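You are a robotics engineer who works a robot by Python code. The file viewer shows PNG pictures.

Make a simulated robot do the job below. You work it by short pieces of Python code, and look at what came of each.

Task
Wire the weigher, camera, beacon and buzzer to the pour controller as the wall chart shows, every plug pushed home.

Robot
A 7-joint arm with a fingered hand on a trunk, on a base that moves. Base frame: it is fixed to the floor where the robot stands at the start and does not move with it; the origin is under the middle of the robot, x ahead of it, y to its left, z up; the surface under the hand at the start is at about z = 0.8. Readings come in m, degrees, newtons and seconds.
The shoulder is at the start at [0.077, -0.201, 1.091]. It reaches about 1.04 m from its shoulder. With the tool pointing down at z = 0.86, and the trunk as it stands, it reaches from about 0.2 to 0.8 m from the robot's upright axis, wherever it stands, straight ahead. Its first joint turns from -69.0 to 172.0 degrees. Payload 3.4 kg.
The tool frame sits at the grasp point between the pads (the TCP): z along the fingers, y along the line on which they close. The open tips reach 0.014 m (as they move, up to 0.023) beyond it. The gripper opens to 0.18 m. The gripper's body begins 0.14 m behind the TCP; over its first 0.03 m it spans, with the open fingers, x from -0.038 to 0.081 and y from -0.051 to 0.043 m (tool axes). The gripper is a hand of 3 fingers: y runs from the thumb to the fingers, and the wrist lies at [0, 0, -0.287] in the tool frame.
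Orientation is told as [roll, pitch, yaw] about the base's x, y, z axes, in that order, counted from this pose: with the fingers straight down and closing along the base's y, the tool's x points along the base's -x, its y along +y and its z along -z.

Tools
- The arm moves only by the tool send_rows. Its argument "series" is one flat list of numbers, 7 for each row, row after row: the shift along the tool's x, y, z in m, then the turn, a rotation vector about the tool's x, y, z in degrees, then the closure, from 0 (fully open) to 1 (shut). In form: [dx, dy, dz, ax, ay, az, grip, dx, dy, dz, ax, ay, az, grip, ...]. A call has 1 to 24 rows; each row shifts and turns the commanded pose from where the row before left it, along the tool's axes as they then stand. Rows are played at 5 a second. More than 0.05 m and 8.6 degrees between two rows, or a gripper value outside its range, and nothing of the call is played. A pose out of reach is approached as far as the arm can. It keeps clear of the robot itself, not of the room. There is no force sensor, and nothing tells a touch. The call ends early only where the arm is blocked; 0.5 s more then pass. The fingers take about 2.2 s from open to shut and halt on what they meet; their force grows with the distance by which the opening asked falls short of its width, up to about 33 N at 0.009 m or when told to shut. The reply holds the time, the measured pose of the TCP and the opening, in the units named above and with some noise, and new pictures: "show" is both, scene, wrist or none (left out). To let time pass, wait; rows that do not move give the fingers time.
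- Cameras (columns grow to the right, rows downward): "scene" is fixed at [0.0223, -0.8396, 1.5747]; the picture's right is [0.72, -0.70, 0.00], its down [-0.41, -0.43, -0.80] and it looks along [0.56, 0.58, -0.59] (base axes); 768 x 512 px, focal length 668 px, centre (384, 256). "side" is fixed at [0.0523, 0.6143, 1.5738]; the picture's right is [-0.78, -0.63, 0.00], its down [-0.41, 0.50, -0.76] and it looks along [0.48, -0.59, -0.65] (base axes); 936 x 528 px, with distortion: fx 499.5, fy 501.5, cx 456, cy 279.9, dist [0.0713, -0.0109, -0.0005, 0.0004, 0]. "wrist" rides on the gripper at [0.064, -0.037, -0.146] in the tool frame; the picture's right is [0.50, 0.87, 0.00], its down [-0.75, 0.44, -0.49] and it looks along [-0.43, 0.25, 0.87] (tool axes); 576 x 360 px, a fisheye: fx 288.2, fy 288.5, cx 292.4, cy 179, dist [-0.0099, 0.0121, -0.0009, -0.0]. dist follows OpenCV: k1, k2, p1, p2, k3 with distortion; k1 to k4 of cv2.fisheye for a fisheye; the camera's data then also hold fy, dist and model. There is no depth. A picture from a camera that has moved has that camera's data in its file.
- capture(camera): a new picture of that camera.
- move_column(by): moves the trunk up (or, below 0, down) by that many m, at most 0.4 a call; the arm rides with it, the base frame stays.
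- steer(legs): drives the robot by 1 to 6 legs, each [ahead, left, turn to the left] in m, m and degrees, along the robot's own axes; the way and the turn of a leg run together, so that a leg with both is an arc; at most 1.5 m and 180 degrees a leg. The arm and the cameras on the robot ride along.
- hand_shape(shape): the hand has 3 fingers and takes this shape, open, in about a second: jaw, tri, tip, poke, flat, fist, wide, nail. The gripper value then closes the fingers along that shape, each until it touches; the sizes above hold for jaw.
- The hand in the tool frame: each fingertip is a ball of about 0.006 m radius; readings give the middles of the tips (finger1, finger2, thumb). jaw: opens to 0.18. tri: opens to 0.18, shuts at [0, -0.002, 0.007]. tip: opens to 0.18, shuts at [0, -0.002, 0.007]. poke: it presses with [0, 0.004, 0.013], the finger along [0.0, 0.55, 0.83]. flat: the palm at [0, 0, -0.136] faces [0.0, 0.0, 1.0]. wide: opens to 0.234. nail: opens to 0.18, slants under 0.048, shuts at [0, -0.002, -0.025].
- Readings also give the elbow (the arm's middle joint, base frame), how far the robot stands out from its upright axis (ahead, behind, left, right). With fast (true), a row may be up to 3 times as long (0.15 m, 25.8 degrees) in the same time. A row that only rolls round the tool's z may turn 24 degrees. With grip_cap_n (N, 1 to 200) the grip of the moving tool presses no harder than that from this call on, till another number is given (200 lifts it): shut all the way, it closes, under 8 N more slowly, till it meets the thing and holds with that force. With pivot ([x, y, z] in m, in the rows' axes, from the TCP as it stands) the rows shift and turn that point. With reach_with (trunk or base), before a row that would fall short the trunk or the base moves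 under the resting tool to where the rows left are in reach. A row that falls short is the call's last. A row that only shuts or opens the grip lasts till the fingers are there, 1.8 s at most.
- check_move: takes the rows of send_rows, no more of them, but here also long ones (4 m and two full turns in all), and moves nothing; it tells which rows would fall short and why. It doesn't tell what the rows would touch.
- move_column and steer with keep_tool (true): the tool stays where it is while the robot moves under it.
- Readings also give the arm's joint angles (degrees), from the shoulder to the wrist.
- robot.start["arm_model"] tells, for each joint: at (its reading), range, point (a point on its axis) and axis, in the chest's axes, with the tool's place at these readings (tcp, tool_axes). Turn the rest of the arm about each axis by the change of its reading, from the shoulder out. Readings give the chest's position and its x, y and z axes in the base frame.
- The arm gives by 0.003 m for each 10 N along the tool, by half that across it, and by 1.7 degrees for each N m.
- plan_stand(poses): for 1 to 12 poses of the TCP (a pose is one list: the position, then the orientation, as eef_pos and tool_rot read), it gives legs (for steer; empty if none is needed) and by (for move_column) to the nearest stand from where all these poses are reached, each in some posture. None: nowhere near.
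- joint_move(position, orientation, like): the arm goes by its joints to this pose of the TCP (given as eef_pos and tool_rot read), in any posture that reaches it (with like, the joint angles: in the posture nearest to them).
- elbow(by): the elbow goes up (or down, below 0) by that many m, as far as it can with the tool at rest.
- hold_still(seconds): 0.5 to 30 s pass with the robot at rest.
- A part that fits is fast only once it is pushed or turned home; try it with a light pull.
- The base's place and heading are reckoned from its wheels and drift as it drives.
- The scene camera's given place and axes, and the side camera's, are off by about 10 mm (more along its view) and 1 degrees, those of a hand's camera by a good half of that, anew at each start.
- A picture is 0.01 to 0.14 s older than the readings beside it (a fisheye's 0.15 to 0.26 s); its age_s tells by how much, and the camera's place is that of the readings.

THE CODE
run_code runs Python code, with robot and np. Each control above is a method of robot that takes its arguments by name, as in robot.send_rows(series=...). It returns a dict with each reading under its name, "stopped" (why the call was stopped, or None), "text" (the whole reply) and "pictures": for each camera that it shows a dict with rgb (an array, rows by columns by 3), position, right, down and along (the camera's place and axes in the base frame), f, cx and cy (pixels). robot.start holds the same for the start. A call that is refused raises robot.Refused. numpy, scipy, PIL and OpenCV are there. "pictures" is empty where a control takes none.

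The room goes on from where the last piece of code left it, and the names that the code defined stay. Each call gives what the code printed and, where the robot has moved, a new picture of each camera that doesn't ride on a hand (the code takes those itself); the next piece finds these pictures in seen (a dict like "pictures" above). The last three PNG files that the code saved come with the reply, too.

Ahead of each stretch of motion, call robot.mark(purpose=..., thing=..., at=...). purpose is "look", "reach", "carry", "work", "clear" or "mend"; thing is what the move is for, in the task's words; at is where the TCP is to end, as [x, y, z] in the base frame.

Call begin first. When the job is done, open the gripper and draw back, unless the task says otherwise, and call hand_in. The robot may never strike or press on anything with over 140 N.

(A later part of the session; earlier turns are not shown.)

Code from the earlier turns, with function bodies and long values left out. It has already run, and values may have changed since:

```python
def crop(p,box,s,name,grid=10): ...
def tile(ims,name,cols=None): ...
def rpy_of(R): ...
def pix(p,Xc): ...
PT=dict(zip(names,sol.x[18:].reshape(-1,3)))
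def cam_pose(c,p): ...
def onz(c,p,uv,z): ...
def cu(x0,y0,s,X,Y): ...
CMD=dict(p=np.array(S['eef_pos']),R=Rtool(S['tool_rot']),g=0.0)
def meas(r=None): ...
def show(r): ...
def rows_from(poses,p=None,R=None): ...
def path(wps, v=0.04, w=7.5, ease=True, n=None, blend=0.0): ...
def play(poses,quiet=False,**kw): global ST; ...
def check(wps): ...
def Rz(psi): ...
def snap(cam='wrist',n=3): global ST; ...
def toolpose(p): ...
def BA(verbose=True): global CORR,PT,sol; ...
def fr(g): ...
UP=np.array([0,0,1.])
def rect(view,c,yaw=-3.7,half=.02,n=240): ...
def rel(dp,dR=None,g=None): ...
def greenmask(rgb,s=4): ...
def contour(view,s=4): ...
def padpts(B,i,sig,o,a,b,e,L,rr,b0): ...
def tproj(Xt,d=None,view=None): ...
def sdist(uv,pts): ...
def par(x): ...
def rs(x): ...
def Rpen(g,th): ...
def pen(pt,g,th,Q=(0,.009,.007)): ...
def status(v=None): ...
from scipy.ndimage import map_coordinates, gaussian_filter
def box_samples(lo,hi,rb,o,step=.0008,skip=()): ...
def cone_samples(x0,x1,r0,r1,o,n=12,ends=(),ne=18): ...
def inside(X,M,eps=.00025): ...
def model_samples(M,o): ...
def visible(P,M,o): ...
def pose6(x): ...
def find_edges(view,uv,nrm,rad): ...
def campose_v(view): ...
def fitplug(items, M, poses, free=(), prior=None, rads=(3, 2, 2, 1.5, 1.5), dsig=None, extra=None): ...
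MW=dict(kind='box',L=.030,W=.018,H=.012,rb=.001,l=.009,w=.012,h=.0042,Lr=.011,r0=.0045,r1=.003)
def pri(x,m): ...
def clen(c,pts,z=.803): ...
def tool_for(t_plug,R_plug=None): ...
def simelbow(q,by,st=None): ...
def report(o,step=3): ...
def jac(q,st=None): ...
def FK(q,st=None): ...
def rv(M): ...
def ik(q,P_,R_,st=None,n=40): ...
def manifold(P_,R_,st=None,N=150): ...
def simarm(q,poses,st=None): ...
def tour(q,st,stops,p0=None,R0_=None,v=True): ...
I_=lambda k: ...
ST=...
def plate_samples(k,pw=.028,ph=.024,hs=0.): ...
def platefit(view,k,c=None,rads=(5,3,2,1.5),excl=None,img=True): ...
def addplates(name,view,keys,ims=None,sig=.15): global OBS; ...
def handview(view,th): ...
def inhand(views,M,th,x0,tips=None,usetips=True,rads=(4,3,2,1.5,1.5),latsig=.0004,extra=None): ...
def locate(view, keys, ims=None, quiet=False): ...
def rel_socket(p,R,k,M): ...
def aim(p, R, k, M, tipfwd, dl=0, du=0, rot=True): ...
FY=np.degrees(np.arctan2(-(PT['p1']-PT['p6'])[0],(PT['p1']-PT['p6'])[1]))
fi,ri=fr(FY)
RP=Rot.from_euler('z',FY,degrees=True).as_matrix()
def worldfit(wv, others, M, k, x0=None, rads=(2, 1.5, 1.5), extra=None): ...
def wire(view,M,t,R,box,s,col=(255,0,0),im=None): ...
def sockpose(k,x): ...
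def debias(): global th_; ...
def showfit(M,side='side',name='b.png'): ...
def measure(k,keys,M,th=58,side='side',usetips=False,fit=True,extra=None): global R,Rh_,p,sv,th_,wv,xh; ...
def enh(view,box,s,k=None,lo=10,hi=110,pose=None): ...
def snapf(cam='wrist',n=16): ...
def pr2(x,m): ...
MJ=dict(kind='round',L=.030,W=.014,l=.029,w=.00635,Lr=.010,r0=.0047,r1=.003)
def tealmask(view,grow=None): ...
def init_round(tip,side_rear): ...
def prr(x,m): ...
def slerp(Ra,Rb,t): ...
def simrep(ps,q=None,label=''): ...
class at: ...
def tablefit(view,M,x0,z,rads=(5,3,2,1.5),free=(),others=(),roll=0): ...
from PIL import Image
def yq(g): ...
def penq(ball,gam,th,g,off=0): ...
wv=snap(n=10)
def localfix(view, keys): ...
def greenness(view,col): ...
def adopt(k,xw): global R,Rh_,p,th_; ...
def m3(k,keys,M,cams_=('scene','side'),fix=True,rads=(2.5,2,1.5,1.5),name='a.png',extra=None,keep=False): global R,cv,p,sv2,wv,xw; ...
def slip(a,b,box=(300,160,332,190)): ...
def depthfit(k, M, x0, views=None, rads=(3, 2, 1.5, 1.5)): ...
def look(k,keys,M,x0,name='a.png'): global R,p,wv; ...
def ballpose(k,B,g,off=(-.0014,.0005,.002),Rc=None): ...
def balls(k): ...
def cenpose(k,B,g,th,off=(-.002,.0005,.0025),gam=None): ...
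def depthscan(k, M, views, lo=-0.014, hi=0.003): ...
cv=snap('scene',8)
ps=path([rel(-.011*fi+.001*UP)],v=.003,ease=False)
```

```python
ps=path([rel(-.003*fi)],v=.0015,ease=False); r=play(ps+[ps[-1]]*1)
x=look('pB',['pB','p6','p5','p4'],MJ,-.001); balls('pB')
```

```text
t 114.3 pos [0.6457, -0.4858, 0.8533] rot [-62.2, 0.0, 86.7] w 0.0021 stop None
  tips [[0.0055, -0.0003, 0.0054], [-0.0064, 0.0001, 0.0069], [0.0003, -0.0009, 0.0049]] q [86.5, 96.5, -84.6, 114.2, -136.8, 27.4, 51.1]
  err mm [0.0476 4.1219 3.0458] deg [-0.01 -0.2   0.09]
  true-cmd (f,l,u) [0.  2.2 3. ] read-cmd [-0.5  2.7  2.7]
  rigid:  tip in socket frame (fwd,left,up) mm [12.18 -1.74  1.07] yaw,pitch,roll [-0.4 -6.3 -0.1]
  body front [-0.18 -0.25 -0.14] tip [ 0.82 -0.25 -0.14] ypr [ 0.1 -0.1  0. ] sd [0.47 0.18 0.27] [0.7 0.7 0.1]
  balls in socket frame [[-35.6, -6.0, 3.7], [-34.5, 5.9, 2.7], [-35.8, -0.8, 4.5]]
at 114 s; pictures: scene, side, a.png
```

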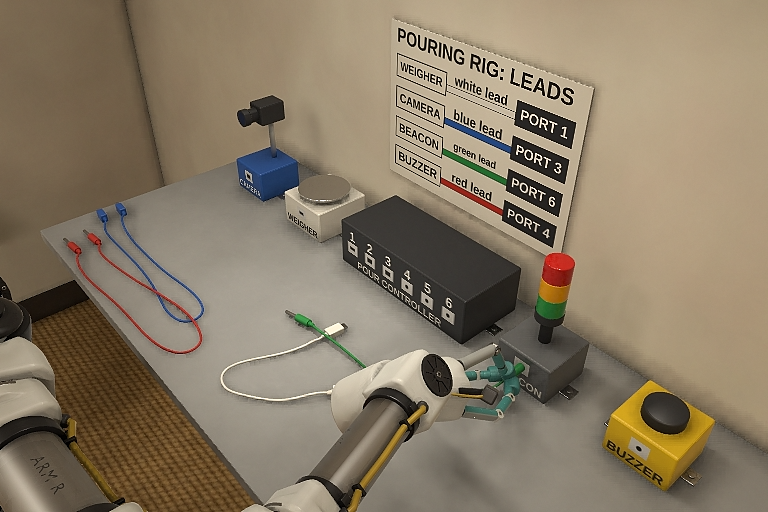

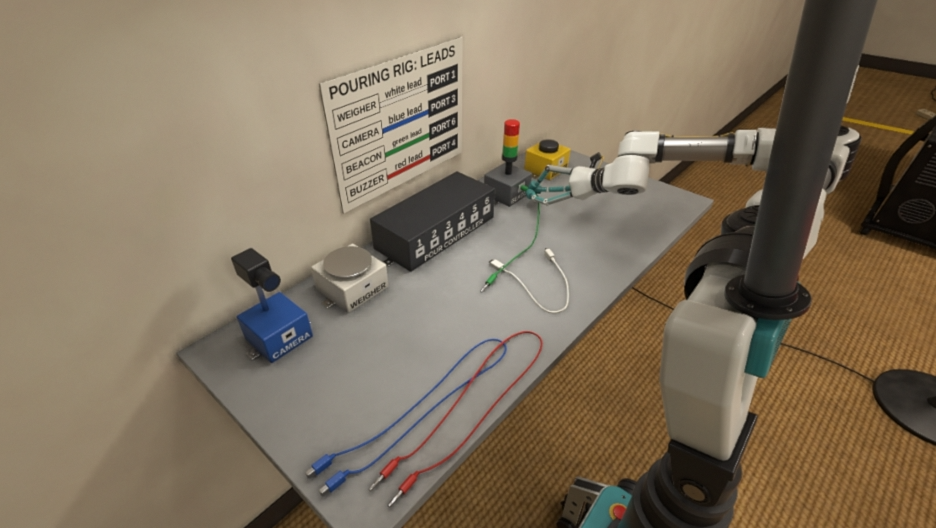

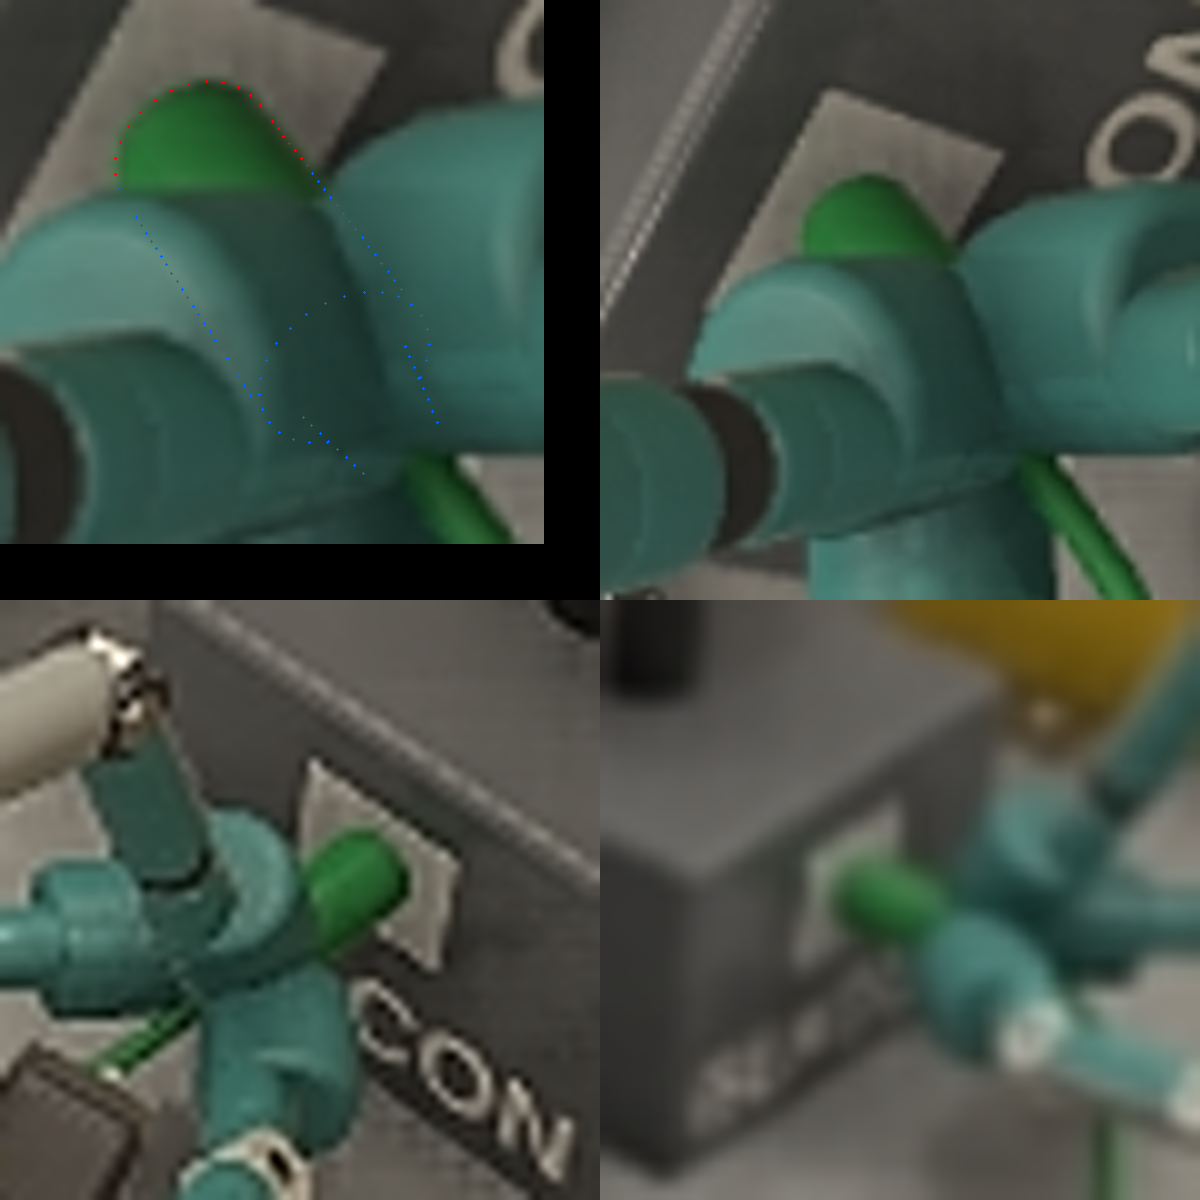

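```python
robot.mark(purpose='clear',thing='green lead plug in the beacon',at=[float(x) for x in CMD['p']-.02*fi+.035*UP])
ps=[rel([0,0,0],g=.92),rel([0,0,0],g=.84)]
with at(ps[-1]): ps+=path([(CMD['p']-.02*fi+.035*UP,Rpen(FY+3,57),.82)],v=.012)
r=play(ps+[ps[-1]])
wv=snap(n=8); p,R=locate(wv,['pB','p6','p5','p4'],quiet=True); cv=snap('scene',8); sv=snap('side',8)
x,ims=depthfit('pB',MJ,-.0005); 
M2=dict(MJ); M2['l']=.0001
P,m_,sd,ims2=fitplug([(dict(v,pose=(RP.T@((v['rpose'] if 'rpose' in v else cam_pose(v['cam'],v))[0]-PT['pB']),RP.T@(v['rpose'] if 'rpose' in v else cam_pose(v['cam'],v))[1])),0) for v in [wv,cv]],M2,[np.zeros(6)],free=('L',),prior=lambda x,m:np.r_[x[0]/.0003,x[1]/.0003,x[2]/.0003,x[3]/.7,x[4]/.7,x[5]/1]); print(P,m_['L'])
tile(ims2,'a.png'); Image.fromarray(wv['rgb']).resize((1152,720),Image.LANCZOS).save('b.png'); crop(cv,[200,270,560,440],5,'c.png',20)
```

```text
t 117.4 pos [0.6241, -0.488, 0.8872] rot [-56.9, 0.2, 89.0] w 0.0318 stop None
  tips [[0.0193, 0.0106, 0.0072], [-0.0203, 0.0108, 0.0067], [0.0004, -0.0218, 0.0072]] q [89.2, 99.7, -82.1, 113.0, -113.4, 31.7, 28.1]
  err mm [-1.5962  0.5998  1.9458] deg [-0.2   0.1  -0.21]
  body front [-0.14 -0.11 -0.02] tip [ 0.36 -0.11 -0.02] ypr [ 0.6 -0.3 -0. ] sd [0.37 0.16 0.27] [0.4 0.5 0.1]
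[[-0.     -0.0001 -0.0001  0.6978 -0.3289  0.    ]] 0.03033365693127999
at 117 s; pictures: scene, side, a.png, b.png, c.png
```

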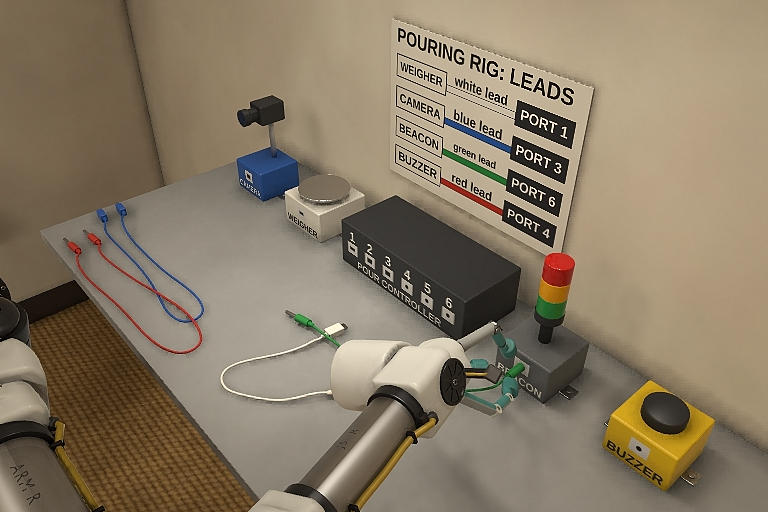

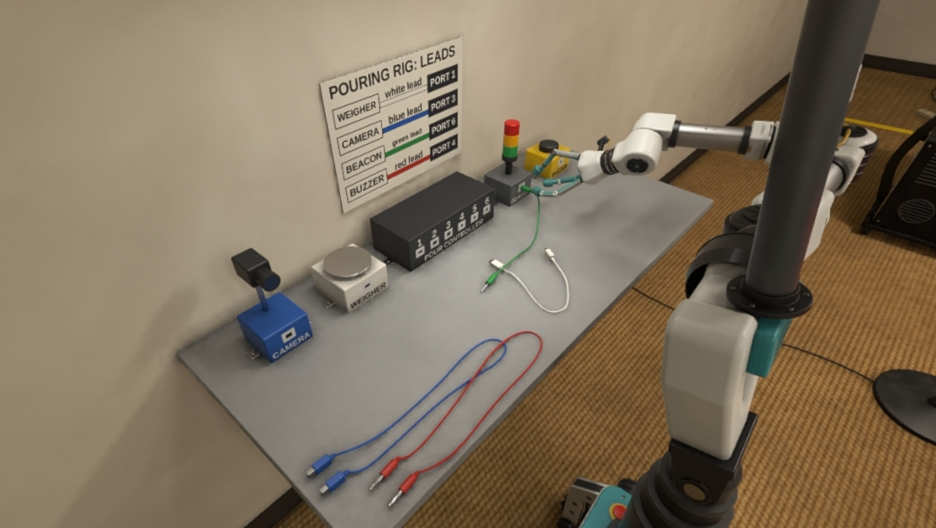

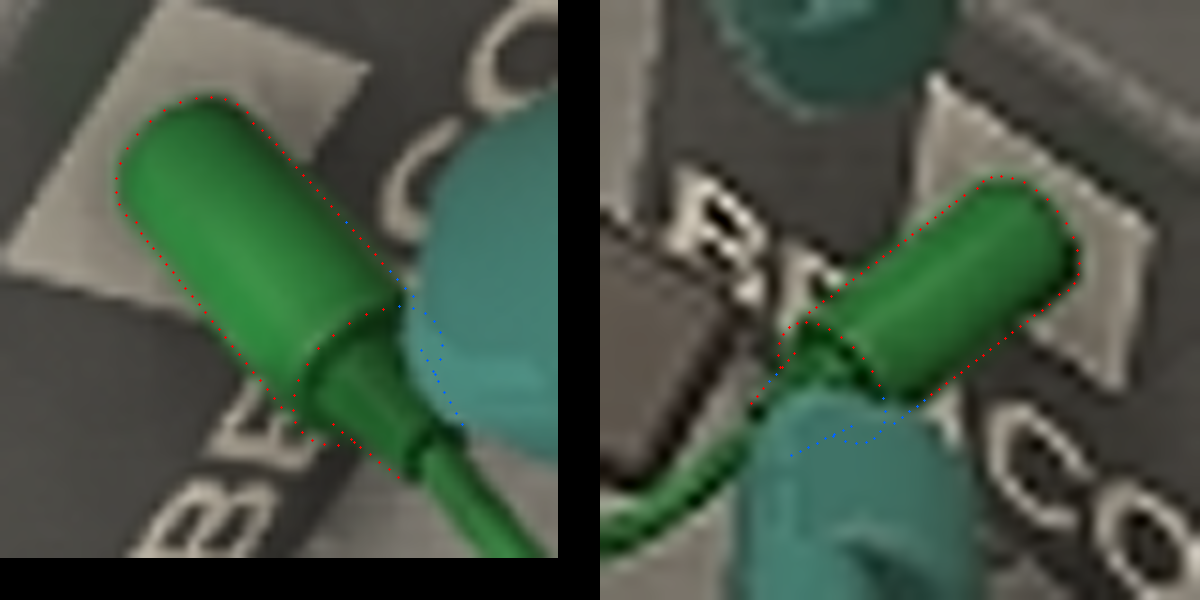

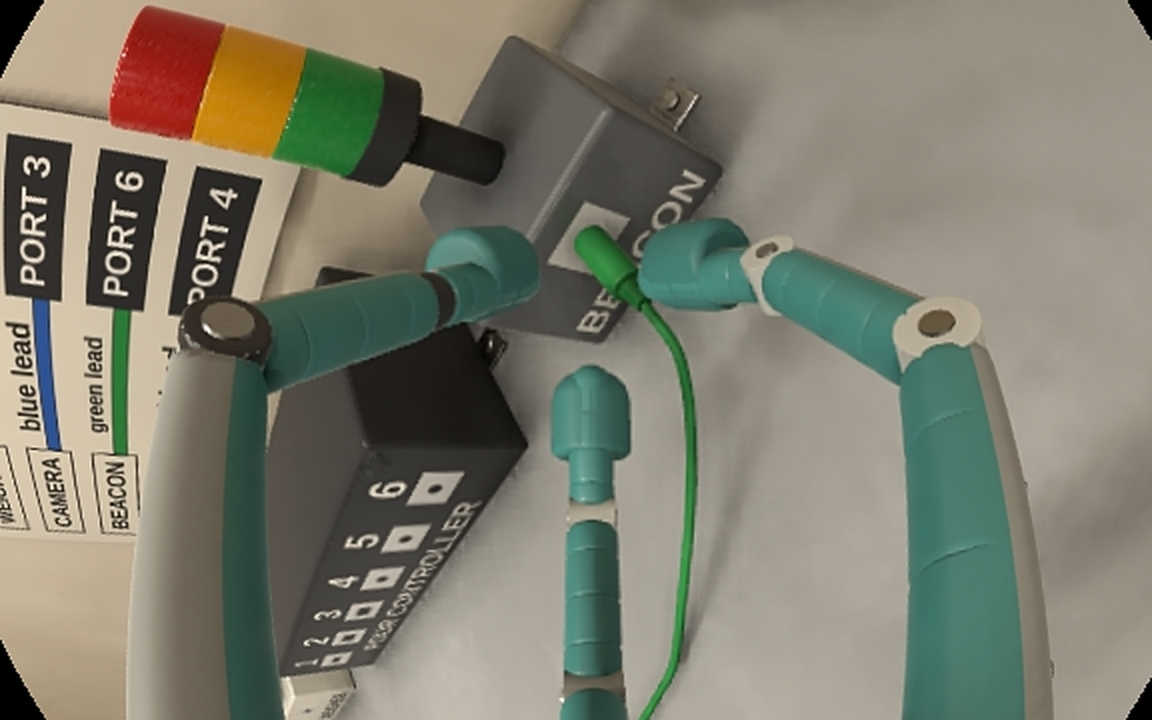

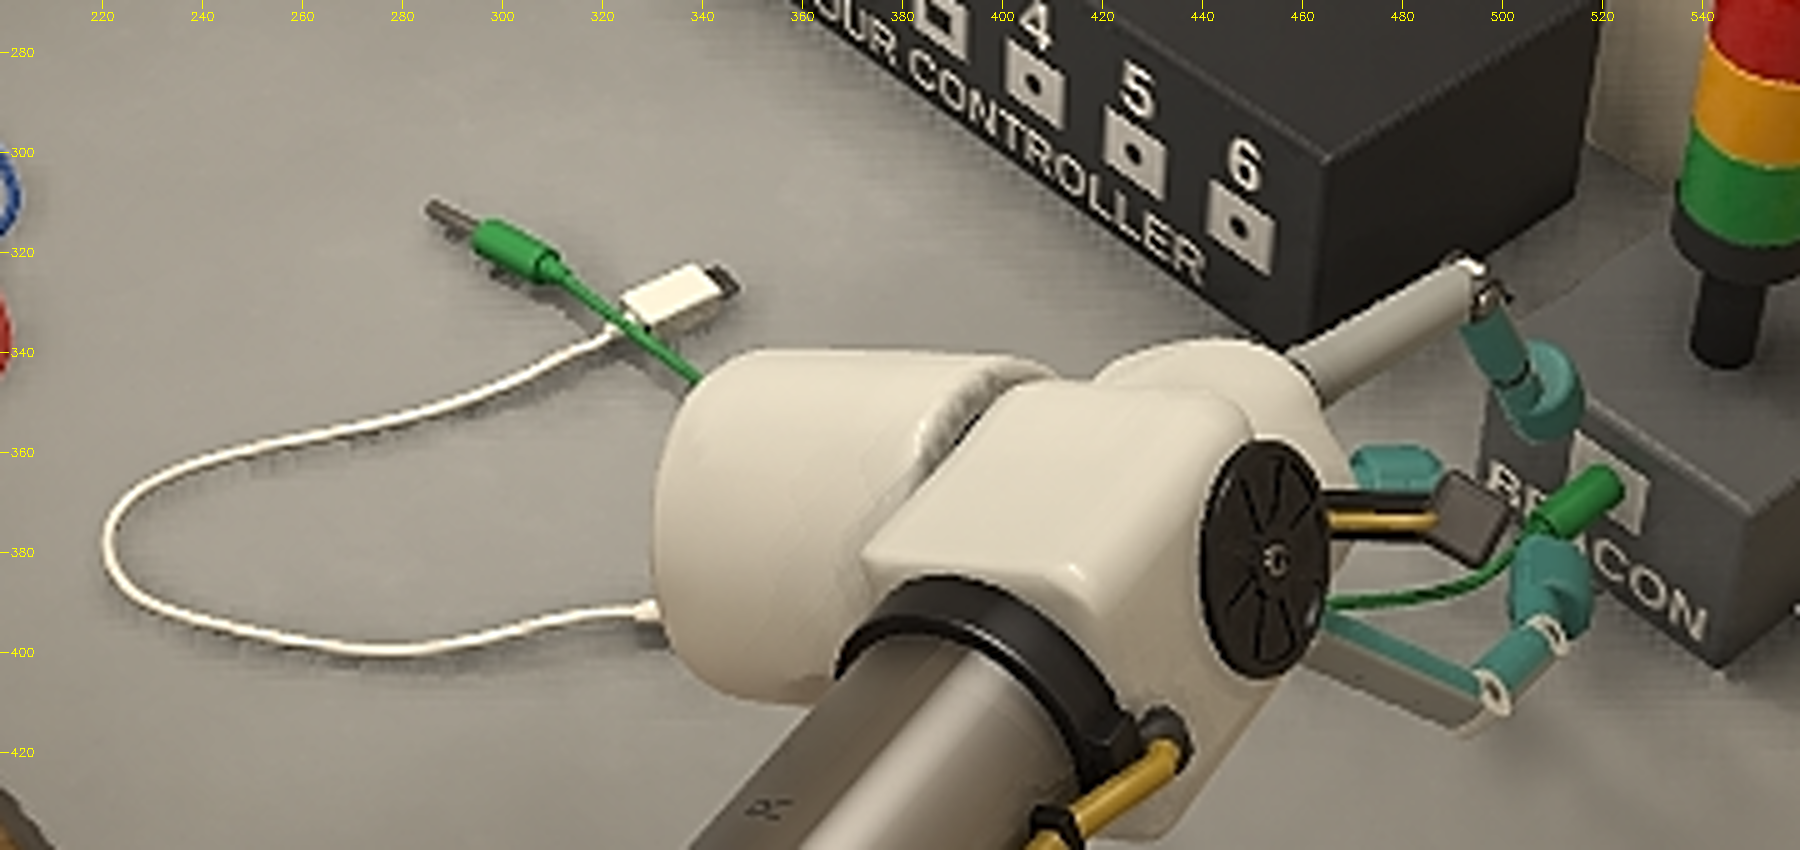

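```python
a=onz('scene',cv,np.array([295.5,315.5]),.807); b=onz('scene',cv,np.array([309,323]),.807); yaw=np.degrees(np.arctan2(*(a-b)[[1,0]])); print(a,b,yaw)
def tfit(views,M,x0,z,sp=3,rads=(3,2,1.5,1.5),roll=0,sz=.001):
    pr=lambda x,m:np.r_[x[4]/sp,(x[5]-roll)/(1.5 if M['kind']=='box' else .1),(x[2]-z)/sz]
    P,_,sd,ims=fitplug([(v,0) for v in views],M,[x0],prior=pr,rads=rads); print('  plug',P[0].round(4),'sd',(sd[:3]*1e3).round(2),sd[3:6].round(1)); return P[0],ims
xg,ims=tfit([cv,sv],MJ,np.r_[a,yaw,0,0],.807)
a=onz('scene',cv,np.array([341,325.5]),.806); b=onz('scene',cv,np.array([327,332]),.806); yaw=np.degrees(np.arctan2(*(a-b)[[1,0]]))
xa,ims2=tfit([cv,sv],MW,np.r_[a,yaw,0,0],.806); tile(ims+ims2,'a.png',2)
f_,r_=fr(xg[3]); ball=xg[:3]-.022*f_
hov=penq(ball+np.array([0,0,.032])-.008*f_,xg[3],56,.82)
wps=[(np.array([.585,-.36,.91]),Rpen(25,56),.82),(np.array([.53,-.13,.885]),Rpen(85,56),.82),hov]
ps=path(wps,v=.036,w=7.5,blend=2); simrep(ps)
for a,b in list(zip(simarm(ST['joint angles'],ps),ps))[::3]: print(b[0].round(3),a[0].round(),a[1][3].round(2),a[1][5].round(2))
```

```text
[ 0.5427 -0.1217  0.807 ] [ 0.5469 -0.1532  0.807 ] 97.73997720882096
  plug [ 0.5407 -0.1283  0.8092 94.2252  5.8764  0.    ] sd [0.23 0.3  0.31] [0.6 0.7 0.1]
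  plug [ 0.5785 -0.2009  0.8075 -8.308   2.2799  0.3427] sd [0.19 0.27 0.23] [0.7 0.6 0.9]
 16 rows end [ 89.  69. -93.  94. -37.  64. -90.] elb [ 0.24 -0.55  1.05] low 1.05 marg [79. 46. 54. 28. 55. 51. 82.] err 0.0 dq 12.0
[ 0.622 -0.478  0.887] [  88.  100.  -83.  112. -109.   29.   23.] [ 0.04 -0.59  1.1 ] [ 0.38 -0.48  1.04]
[ 0.596 -0.393  0.902] [ 87. 101. -84. 115. -83.  26. -10.] [ 0.04 -0.59  1.1 ] [ 0.37 -0.47  1.06]
[ 0.573 -0.309  0.904] [ 90.  98. -90. 116. -59.  30. -43.] [ 0.06 -0.59  1.09] [ 0.39 -0.46  1.06]
[ 0.554 -0.229  0.896] [ 91.  90. -93. 113. -46.  39. -64.] [ 0.11 -0.59  1.08] [ 0.43 -0.43  1.06]
[ 0.539 -0.163  0.882] [ 90.  78. -93. 106. -40.  51. -77.] [ 0.19 -0.57  1.07] [ 0.5  -0.4   1.04]
[ 0.543 -0.157  0.855] [ 89.  69. -93.  94. -37.  64. -90.] [ 0.24 -0.55  1.05] [ 0.56 -0.39  1.02]
at 117 s; pictures: a.png
```

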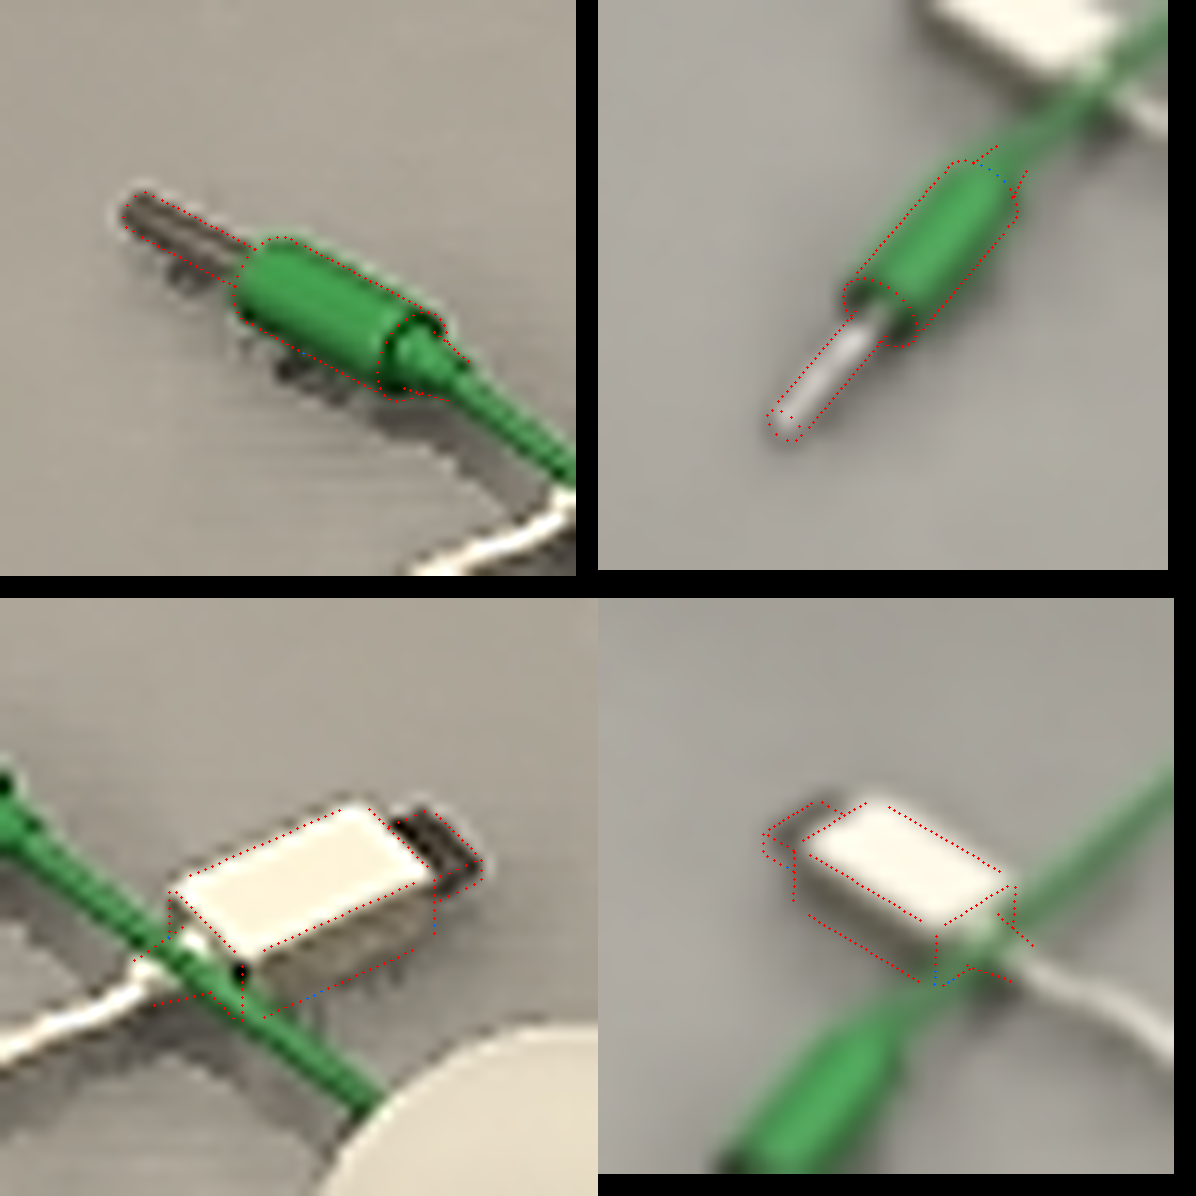

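```python
t,Rg=pose6(xg); ball=t-.022*Rg[:,0]-.002*UP; print(ball)
OFF0=np.array([-.0015,.0015,.002])
hov=penq(ball+np.array([0,0,.022])-.005*f_,xg[3],50,.82,OFF0)
wps=[(np.array([.585,-.36,.905]),Rpen(28,54),.82),(np.array([.545,-.19,.875]),Rpen(82,51),.82),hov]
ps=path(wps,v=.036,w=7.5,blend=2); simrep(ps)
robot.mark(purpose='reach',thing='second plug of the green lead',at=[float(x) for x in hov[0]-.022*UP])
r=play(ps+[ps[-1]]*2)
wv=snap(n=8); cv=snap('scene',6); sv=snap('side',6); off=toolpose(wv)[0]-CMD['p']; print('off',off*1e3)
xg2,ims=tfit([wv,sv],MJ,xg,xg[2],sp=10); xg3,ims3=tfit([wv],MJ,xg,xg[2],sp=10,sz=.0005)
tile(ims+[crop(wv,[200,60,420,300],3,None,0)],'a.png')
```

```text
[ 0.5423 -0.1502  0.8094]
 15 rows end [ 89.  68. -91.  95. -45.  65. -84.] elb [ 0.25 -0.55  1.05] low 1.05 marg [80. 46. 56. 31. 56. 50. 88.] err 0.0 dq 15.0
t 121.5 pos [0.5406, -0.151, 0.8452] rot [-49.9, -0.3, -175.9] w 0.0318 stop None
  tips [[0.0193, 0.0106, 0.0072], [-0.0203, 0.0108, 0.0067], [0.0004, -0.0218, 0.0072]] q [89.5, 68.4, -91.5, 96.6, -45.1, 63.9, -82.7]
  err mm [-3.3393  2.8646  2.3389] deg [-0.12  0.29 -0.12]
off [-5.0178  2.4083  2.1378]
  plug [ 0.5418 -0.1267  0.8073 94.068   5.3517 -0.    ] sd [0.11 0.2  0.24] [0.2 0.4 0.1]
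  plug [ 0.5426 -0.1279  0.809  94.4603  6.0554 -0.    ] sd [0.22 0.37 0.48] [0.3 0.5 0.1]
at 122 s; pictures: scene, side, a.png
```

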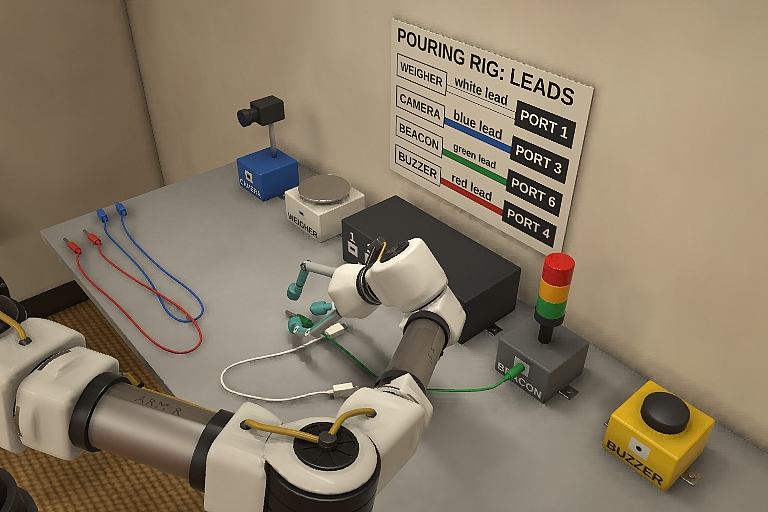

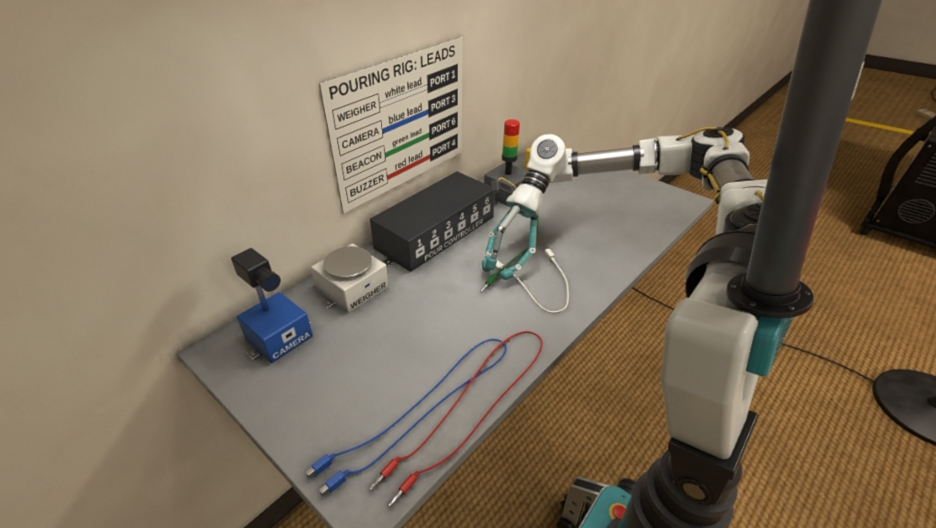

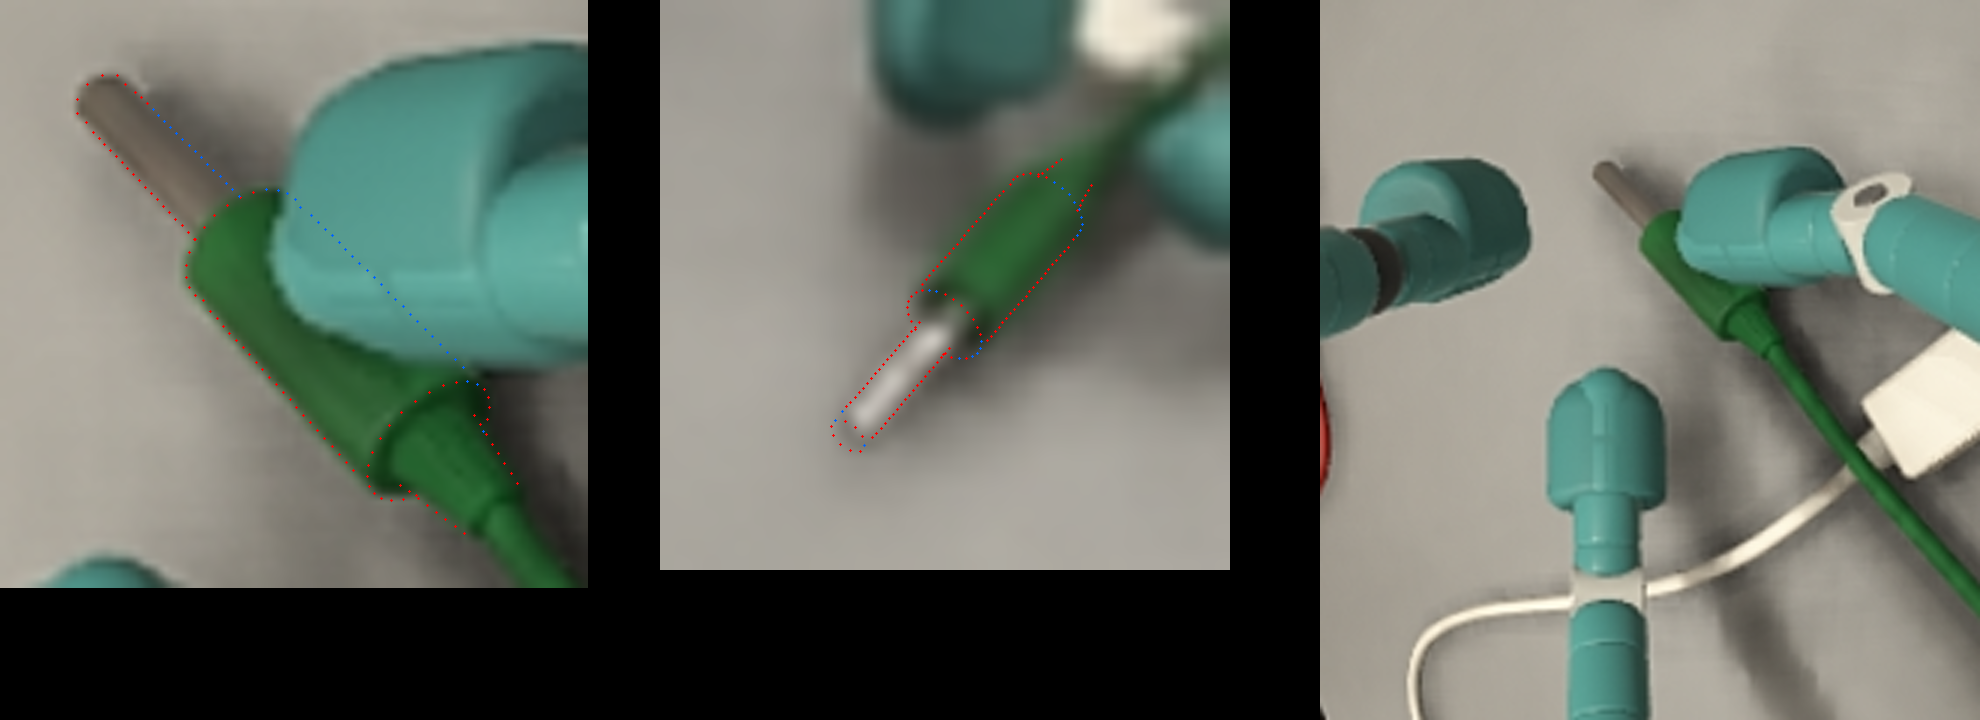

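```python
xg=np.array([.5421,-.1272,.8078,94.2,5.5,0]); t,Rg=pose6(xg); ball=t-.022*Rg[:,0]-.0015*UP; offg=np.array([-.0035,.002,.002]); print(ball)
ps=path([penq(ball-.001*UP,94.2,50,.84,offg)],v=.008); r=play(ps+[ps[-1]])
wv=snap(n=5); pt_,Rt_=toolpose(wv); x2,ims=tfit([wv],MJ,xg,xg[2],sp=10,sz=.0005); t2,R2=pose6(x2)
print((np.array(ST['fingertips'])@Rt_.T+pt_-t2)@R2*1e3, np.array(ST['fingertips'])@Rt_.T+pt_); tile(ims+[crop(wv,[230,70,380,220],4,None,0)],'a.png')
```

```text
[ 0.5437 -0.149   0.8084]
t 123.1 pos [0.5447, -0.1481, 0.8197] rot [-49.9, -0.3, -175.9] w 0.0279 stop None
  tips [[0.0185, 0.0098, 0.0065], [-0.0179, 0.0096, 0.007], [0.0002, -0.0216, 0.0071]] q [89.2, 67.1, -94.4, 95.2, -44.3, 61.6, -85.3]
  err mm [-2.3461  0.7926  1.6132] deg [-0.12  0.29 -0.1 ]
  plug [ 0.5429 -0.1282  0.808  94.4688  5.9935 -0.    ] sd [0.27 0.42 0.47] [0.3 0.5 0.1]
[[-21.745  -18.6908  -1.2999]
 [-20.9793  17.7049  -1.1732]
 [ -3.5415  -0.6807  24.497 ]] [[ 0.5632 -0.1485  0.809 ]
 [ 0.5269 -0.1505  0.8091]
 [ 0.5436 -0.1292  0.8328]]
at 123 s; pictures: scene, side, a.png
```

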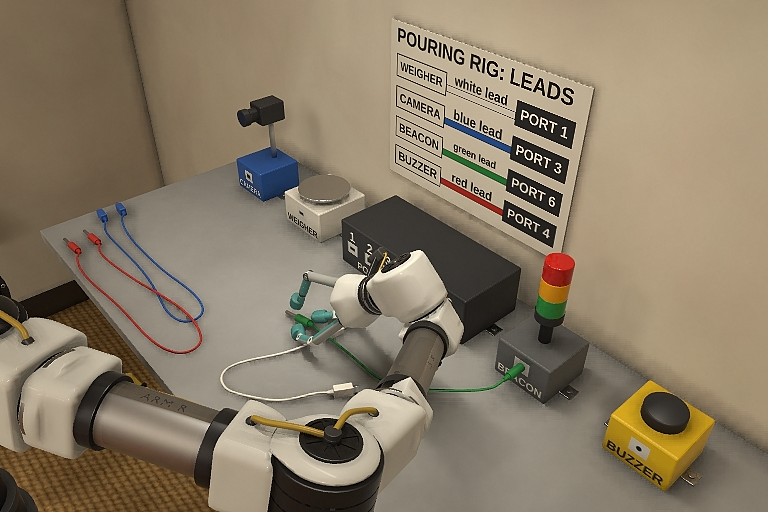

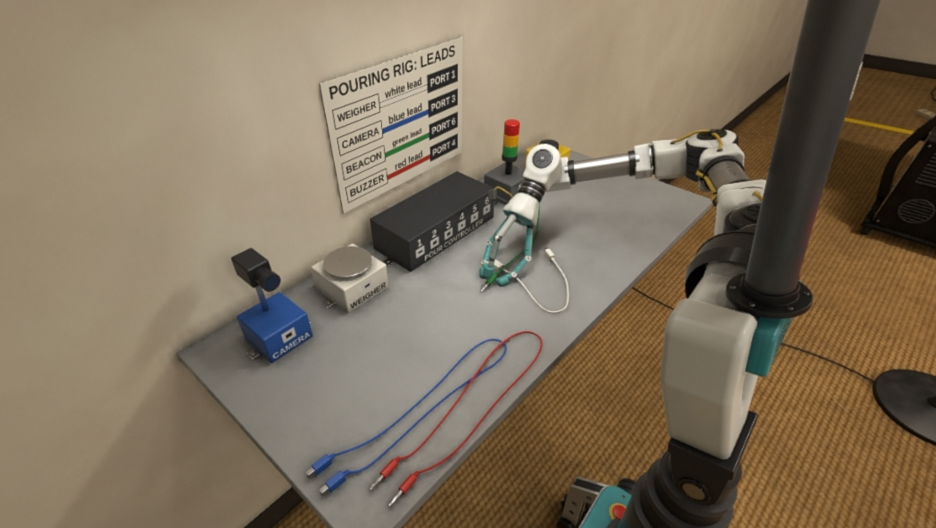

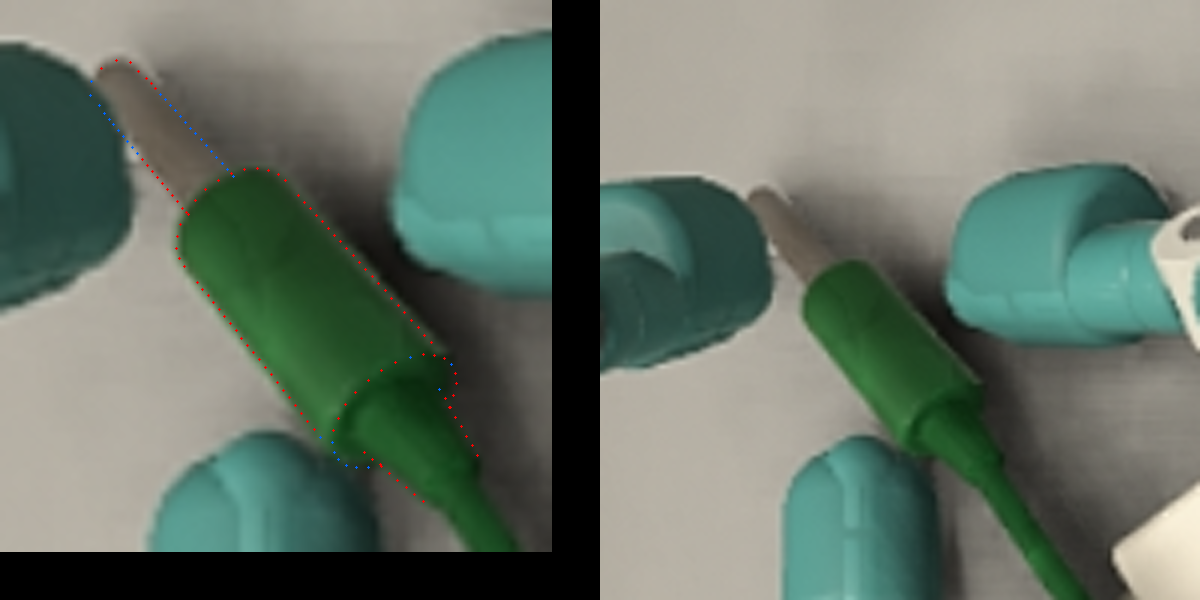

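```python
b_=ball-.001*UP+np.array([-.0004,0,0])
ps=[penq(b_+dz*UP,94.2,50,g,offg) for g,dz in [(.875,0),(.905,0),(.935,.001),(.935,.001),(.935,.001)]]
r=play(ps,grip_cap_n=6)
robot.mark(purpose='carry',thing='second green plug to port 6',at=[float(x) for x in PT['p6']-.05*fi])
r=play(path([rel([0,-.008,.02])],v=.006))
wv=snap(n=5)
xh,th_,Rh_,ims=inhand([wv],MJ,56,np.array([.024,0,-.011,0,0,0]),rads=(4,3,2,1.5,1.5)); tile([crop(wv,[230,70,380,220],4,None,0)]+ims[:1],'a.png',2)
```

```text
t 124.4 pos [0.5467, -0.152, 0.8182] rot [-49.9, -0.3, -175.9] w 0.0145 stop None
  tips [[0.0098, 0.0046, 0.0074], [-0.0114, 0.0054, 0.0067], [-0.0001, -0.0087, 0.0055]] q [88.9, 67.2, -94.4, 94.9, -44.2, 61.8, -85.8]
  err mm [-0.1724 -0.0258  2.7956] deg [-0.12  0.29 -0.1 ]
t 126.0 pos [0.5455, -0.1587, 0.8372] rot [-49.9, -0.3, -176.0] w 0.0142 stop None
  tips [[0.0098, 0.0046, 0.0074], [-0.0114, 0.0054, 0.0067], [-0.0001, -0.0087, 0.0055]] q [90.3, 68.1, -93.3, 95.1, -44.2, 63.9, -84.6]
  err mm [-1.3724  1.2742  1.7956] deg [-0.12  0.29 -0.2 ]
in hand [25.3   0.62 -8.86] [-0.4  2.4  0. ] sd [0.74 0.33 0.7 ] [0.3 0.4 0.1]
 balls in plug frame [[-21.7, -10.6, -0.0], [-22.8, 10.6, -0.3], [-16.4, -0.6, 12.3]]
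at 126 s; pictures: scene, side, a.png
```

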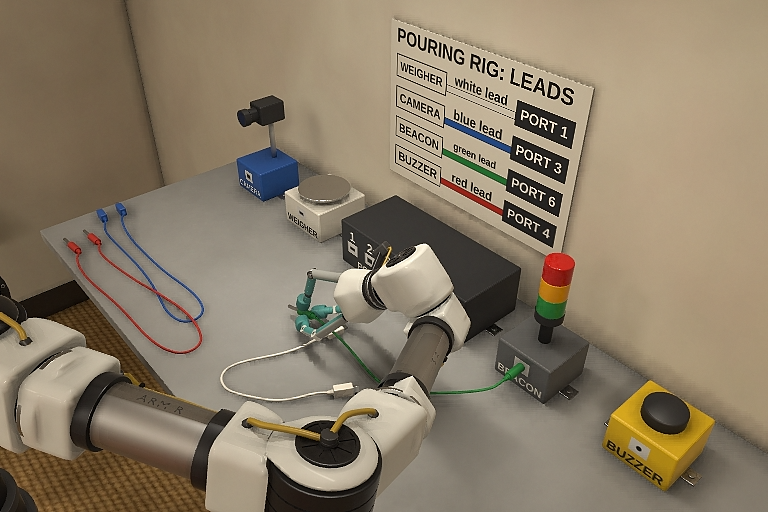

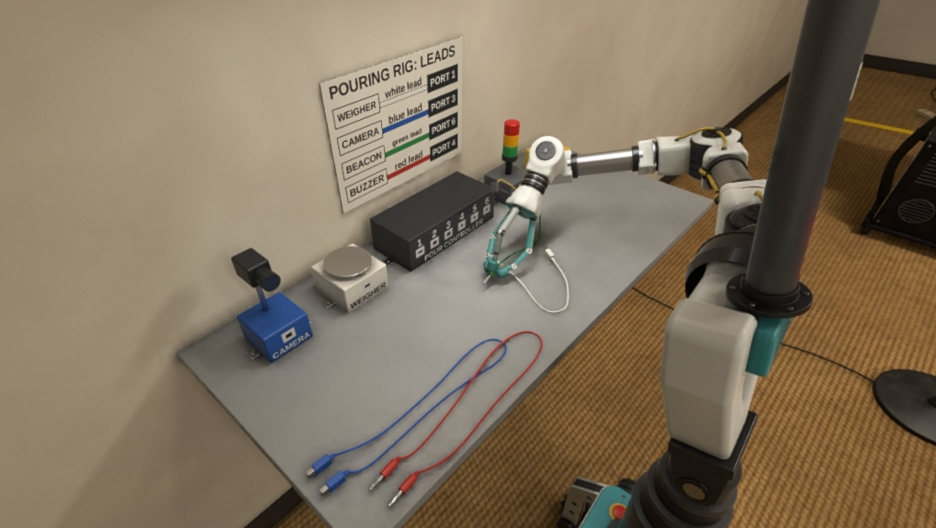

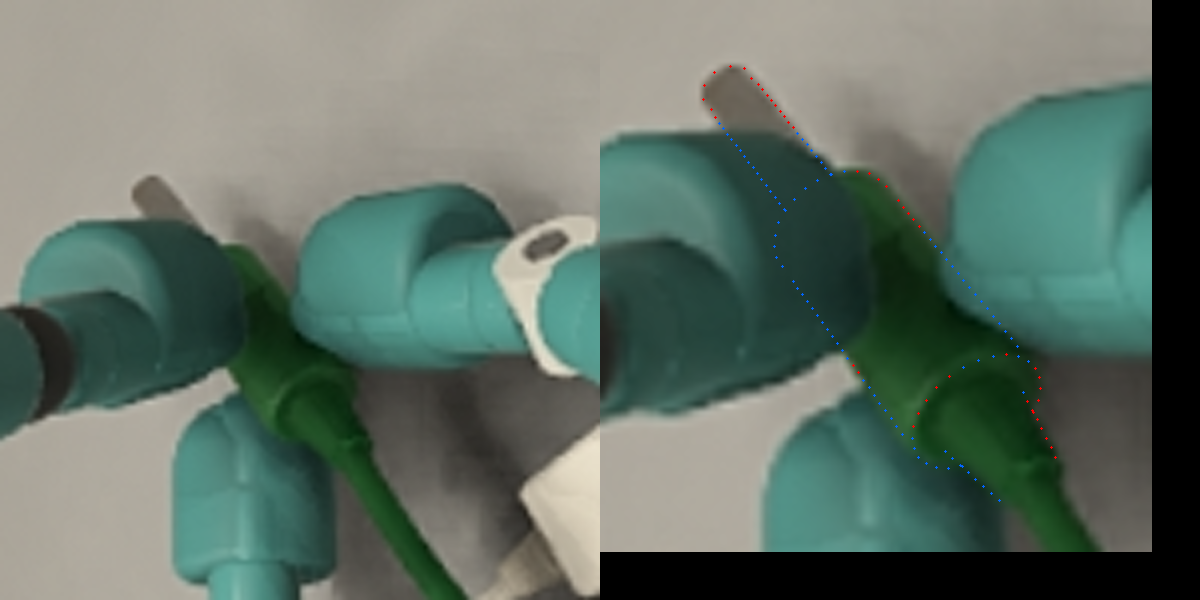

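```python
debias(); g=CMD['g']
def pre(k,M,dist,off=(-.0022,.0008,.002)):
    Rp=RP if M['kind']=='box' else None
    if Rp is None:
        # round plug: keep the hand unrolled
        a=Rpen(0,56)@Rh_[:,0]; yaw=np.degrees(np.arctan2(a[1],a[0])); pit=-np.degrees(np.arcsin(a[2])); Rt=Rpen(FY-yaw,56+pit)
    else: Rt=RP@Rh_.T
    return (PT[k]-(M['l']+dist)*fi-Rt@th_-RP@np.array(off),Rt,CMD['g'])
tg=pre('p6',MJ,.015); print(tg[0],rpy_of(tg[1]))
wps=[(np.array([.56,-.19,.87]),Rpen(80,52),g),(np.array([.60,-.30,.872]),Rpen(15,57),g),tg]
ps=path(wps,v=.025,w=7,blend=2); simrep(ps)
r=play(ps+[ps[-1]]*3)
oth=m3('p6',['p6','p5','p4','p3'],MJ)
```

```text
[ 0.6313 -0.331   0.8517] [-58.4143   0.      86.6446]
 16 rows end [  94.   83.  -89.  130. -148.   55.   70.] elb [ 0.15 -0.58  1.08] low 1.06 marg [75. 54. 53. 14. 16. 52. 87.] err 0.0 dq 21.0
t 130.4 pos [0.6291, -0.3288, 0.8536] rot [-58.2, 0.2, 86.4] w 0.0139 stop None
  tips [[0.0111, 0.0061, 0.0076], [-0.0113, 0.0069, 0.0064], [-0.0001, -0.0087, 0.0055]] q [91.9, 82.4, -86.3, 131.5, -148.3, 57.4, 70.9]
  err mm [-2.17    2.2463  1.9035] deg [-0.19  0.23 -0.24]
  true-cmd (f,l,u) [-1.   1.7  1.5] read-cmd [-1.3  2.9  1.4]
  rigid:  tip in socket frame (fwd,left,up) mm [-13.84   0.57  -0.46] yaw,pitch,roll [-0.3 -0.  -0.2]
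  body front [-44.04   0.17  -0.11] tip [-16.06   0.38  -1.07] ypr [0.4 2.  0. ] sd [0.3  0.14 0.24] [0.2 0.3 0.1]
at 130 s; pictures: scene, side, a.png
```

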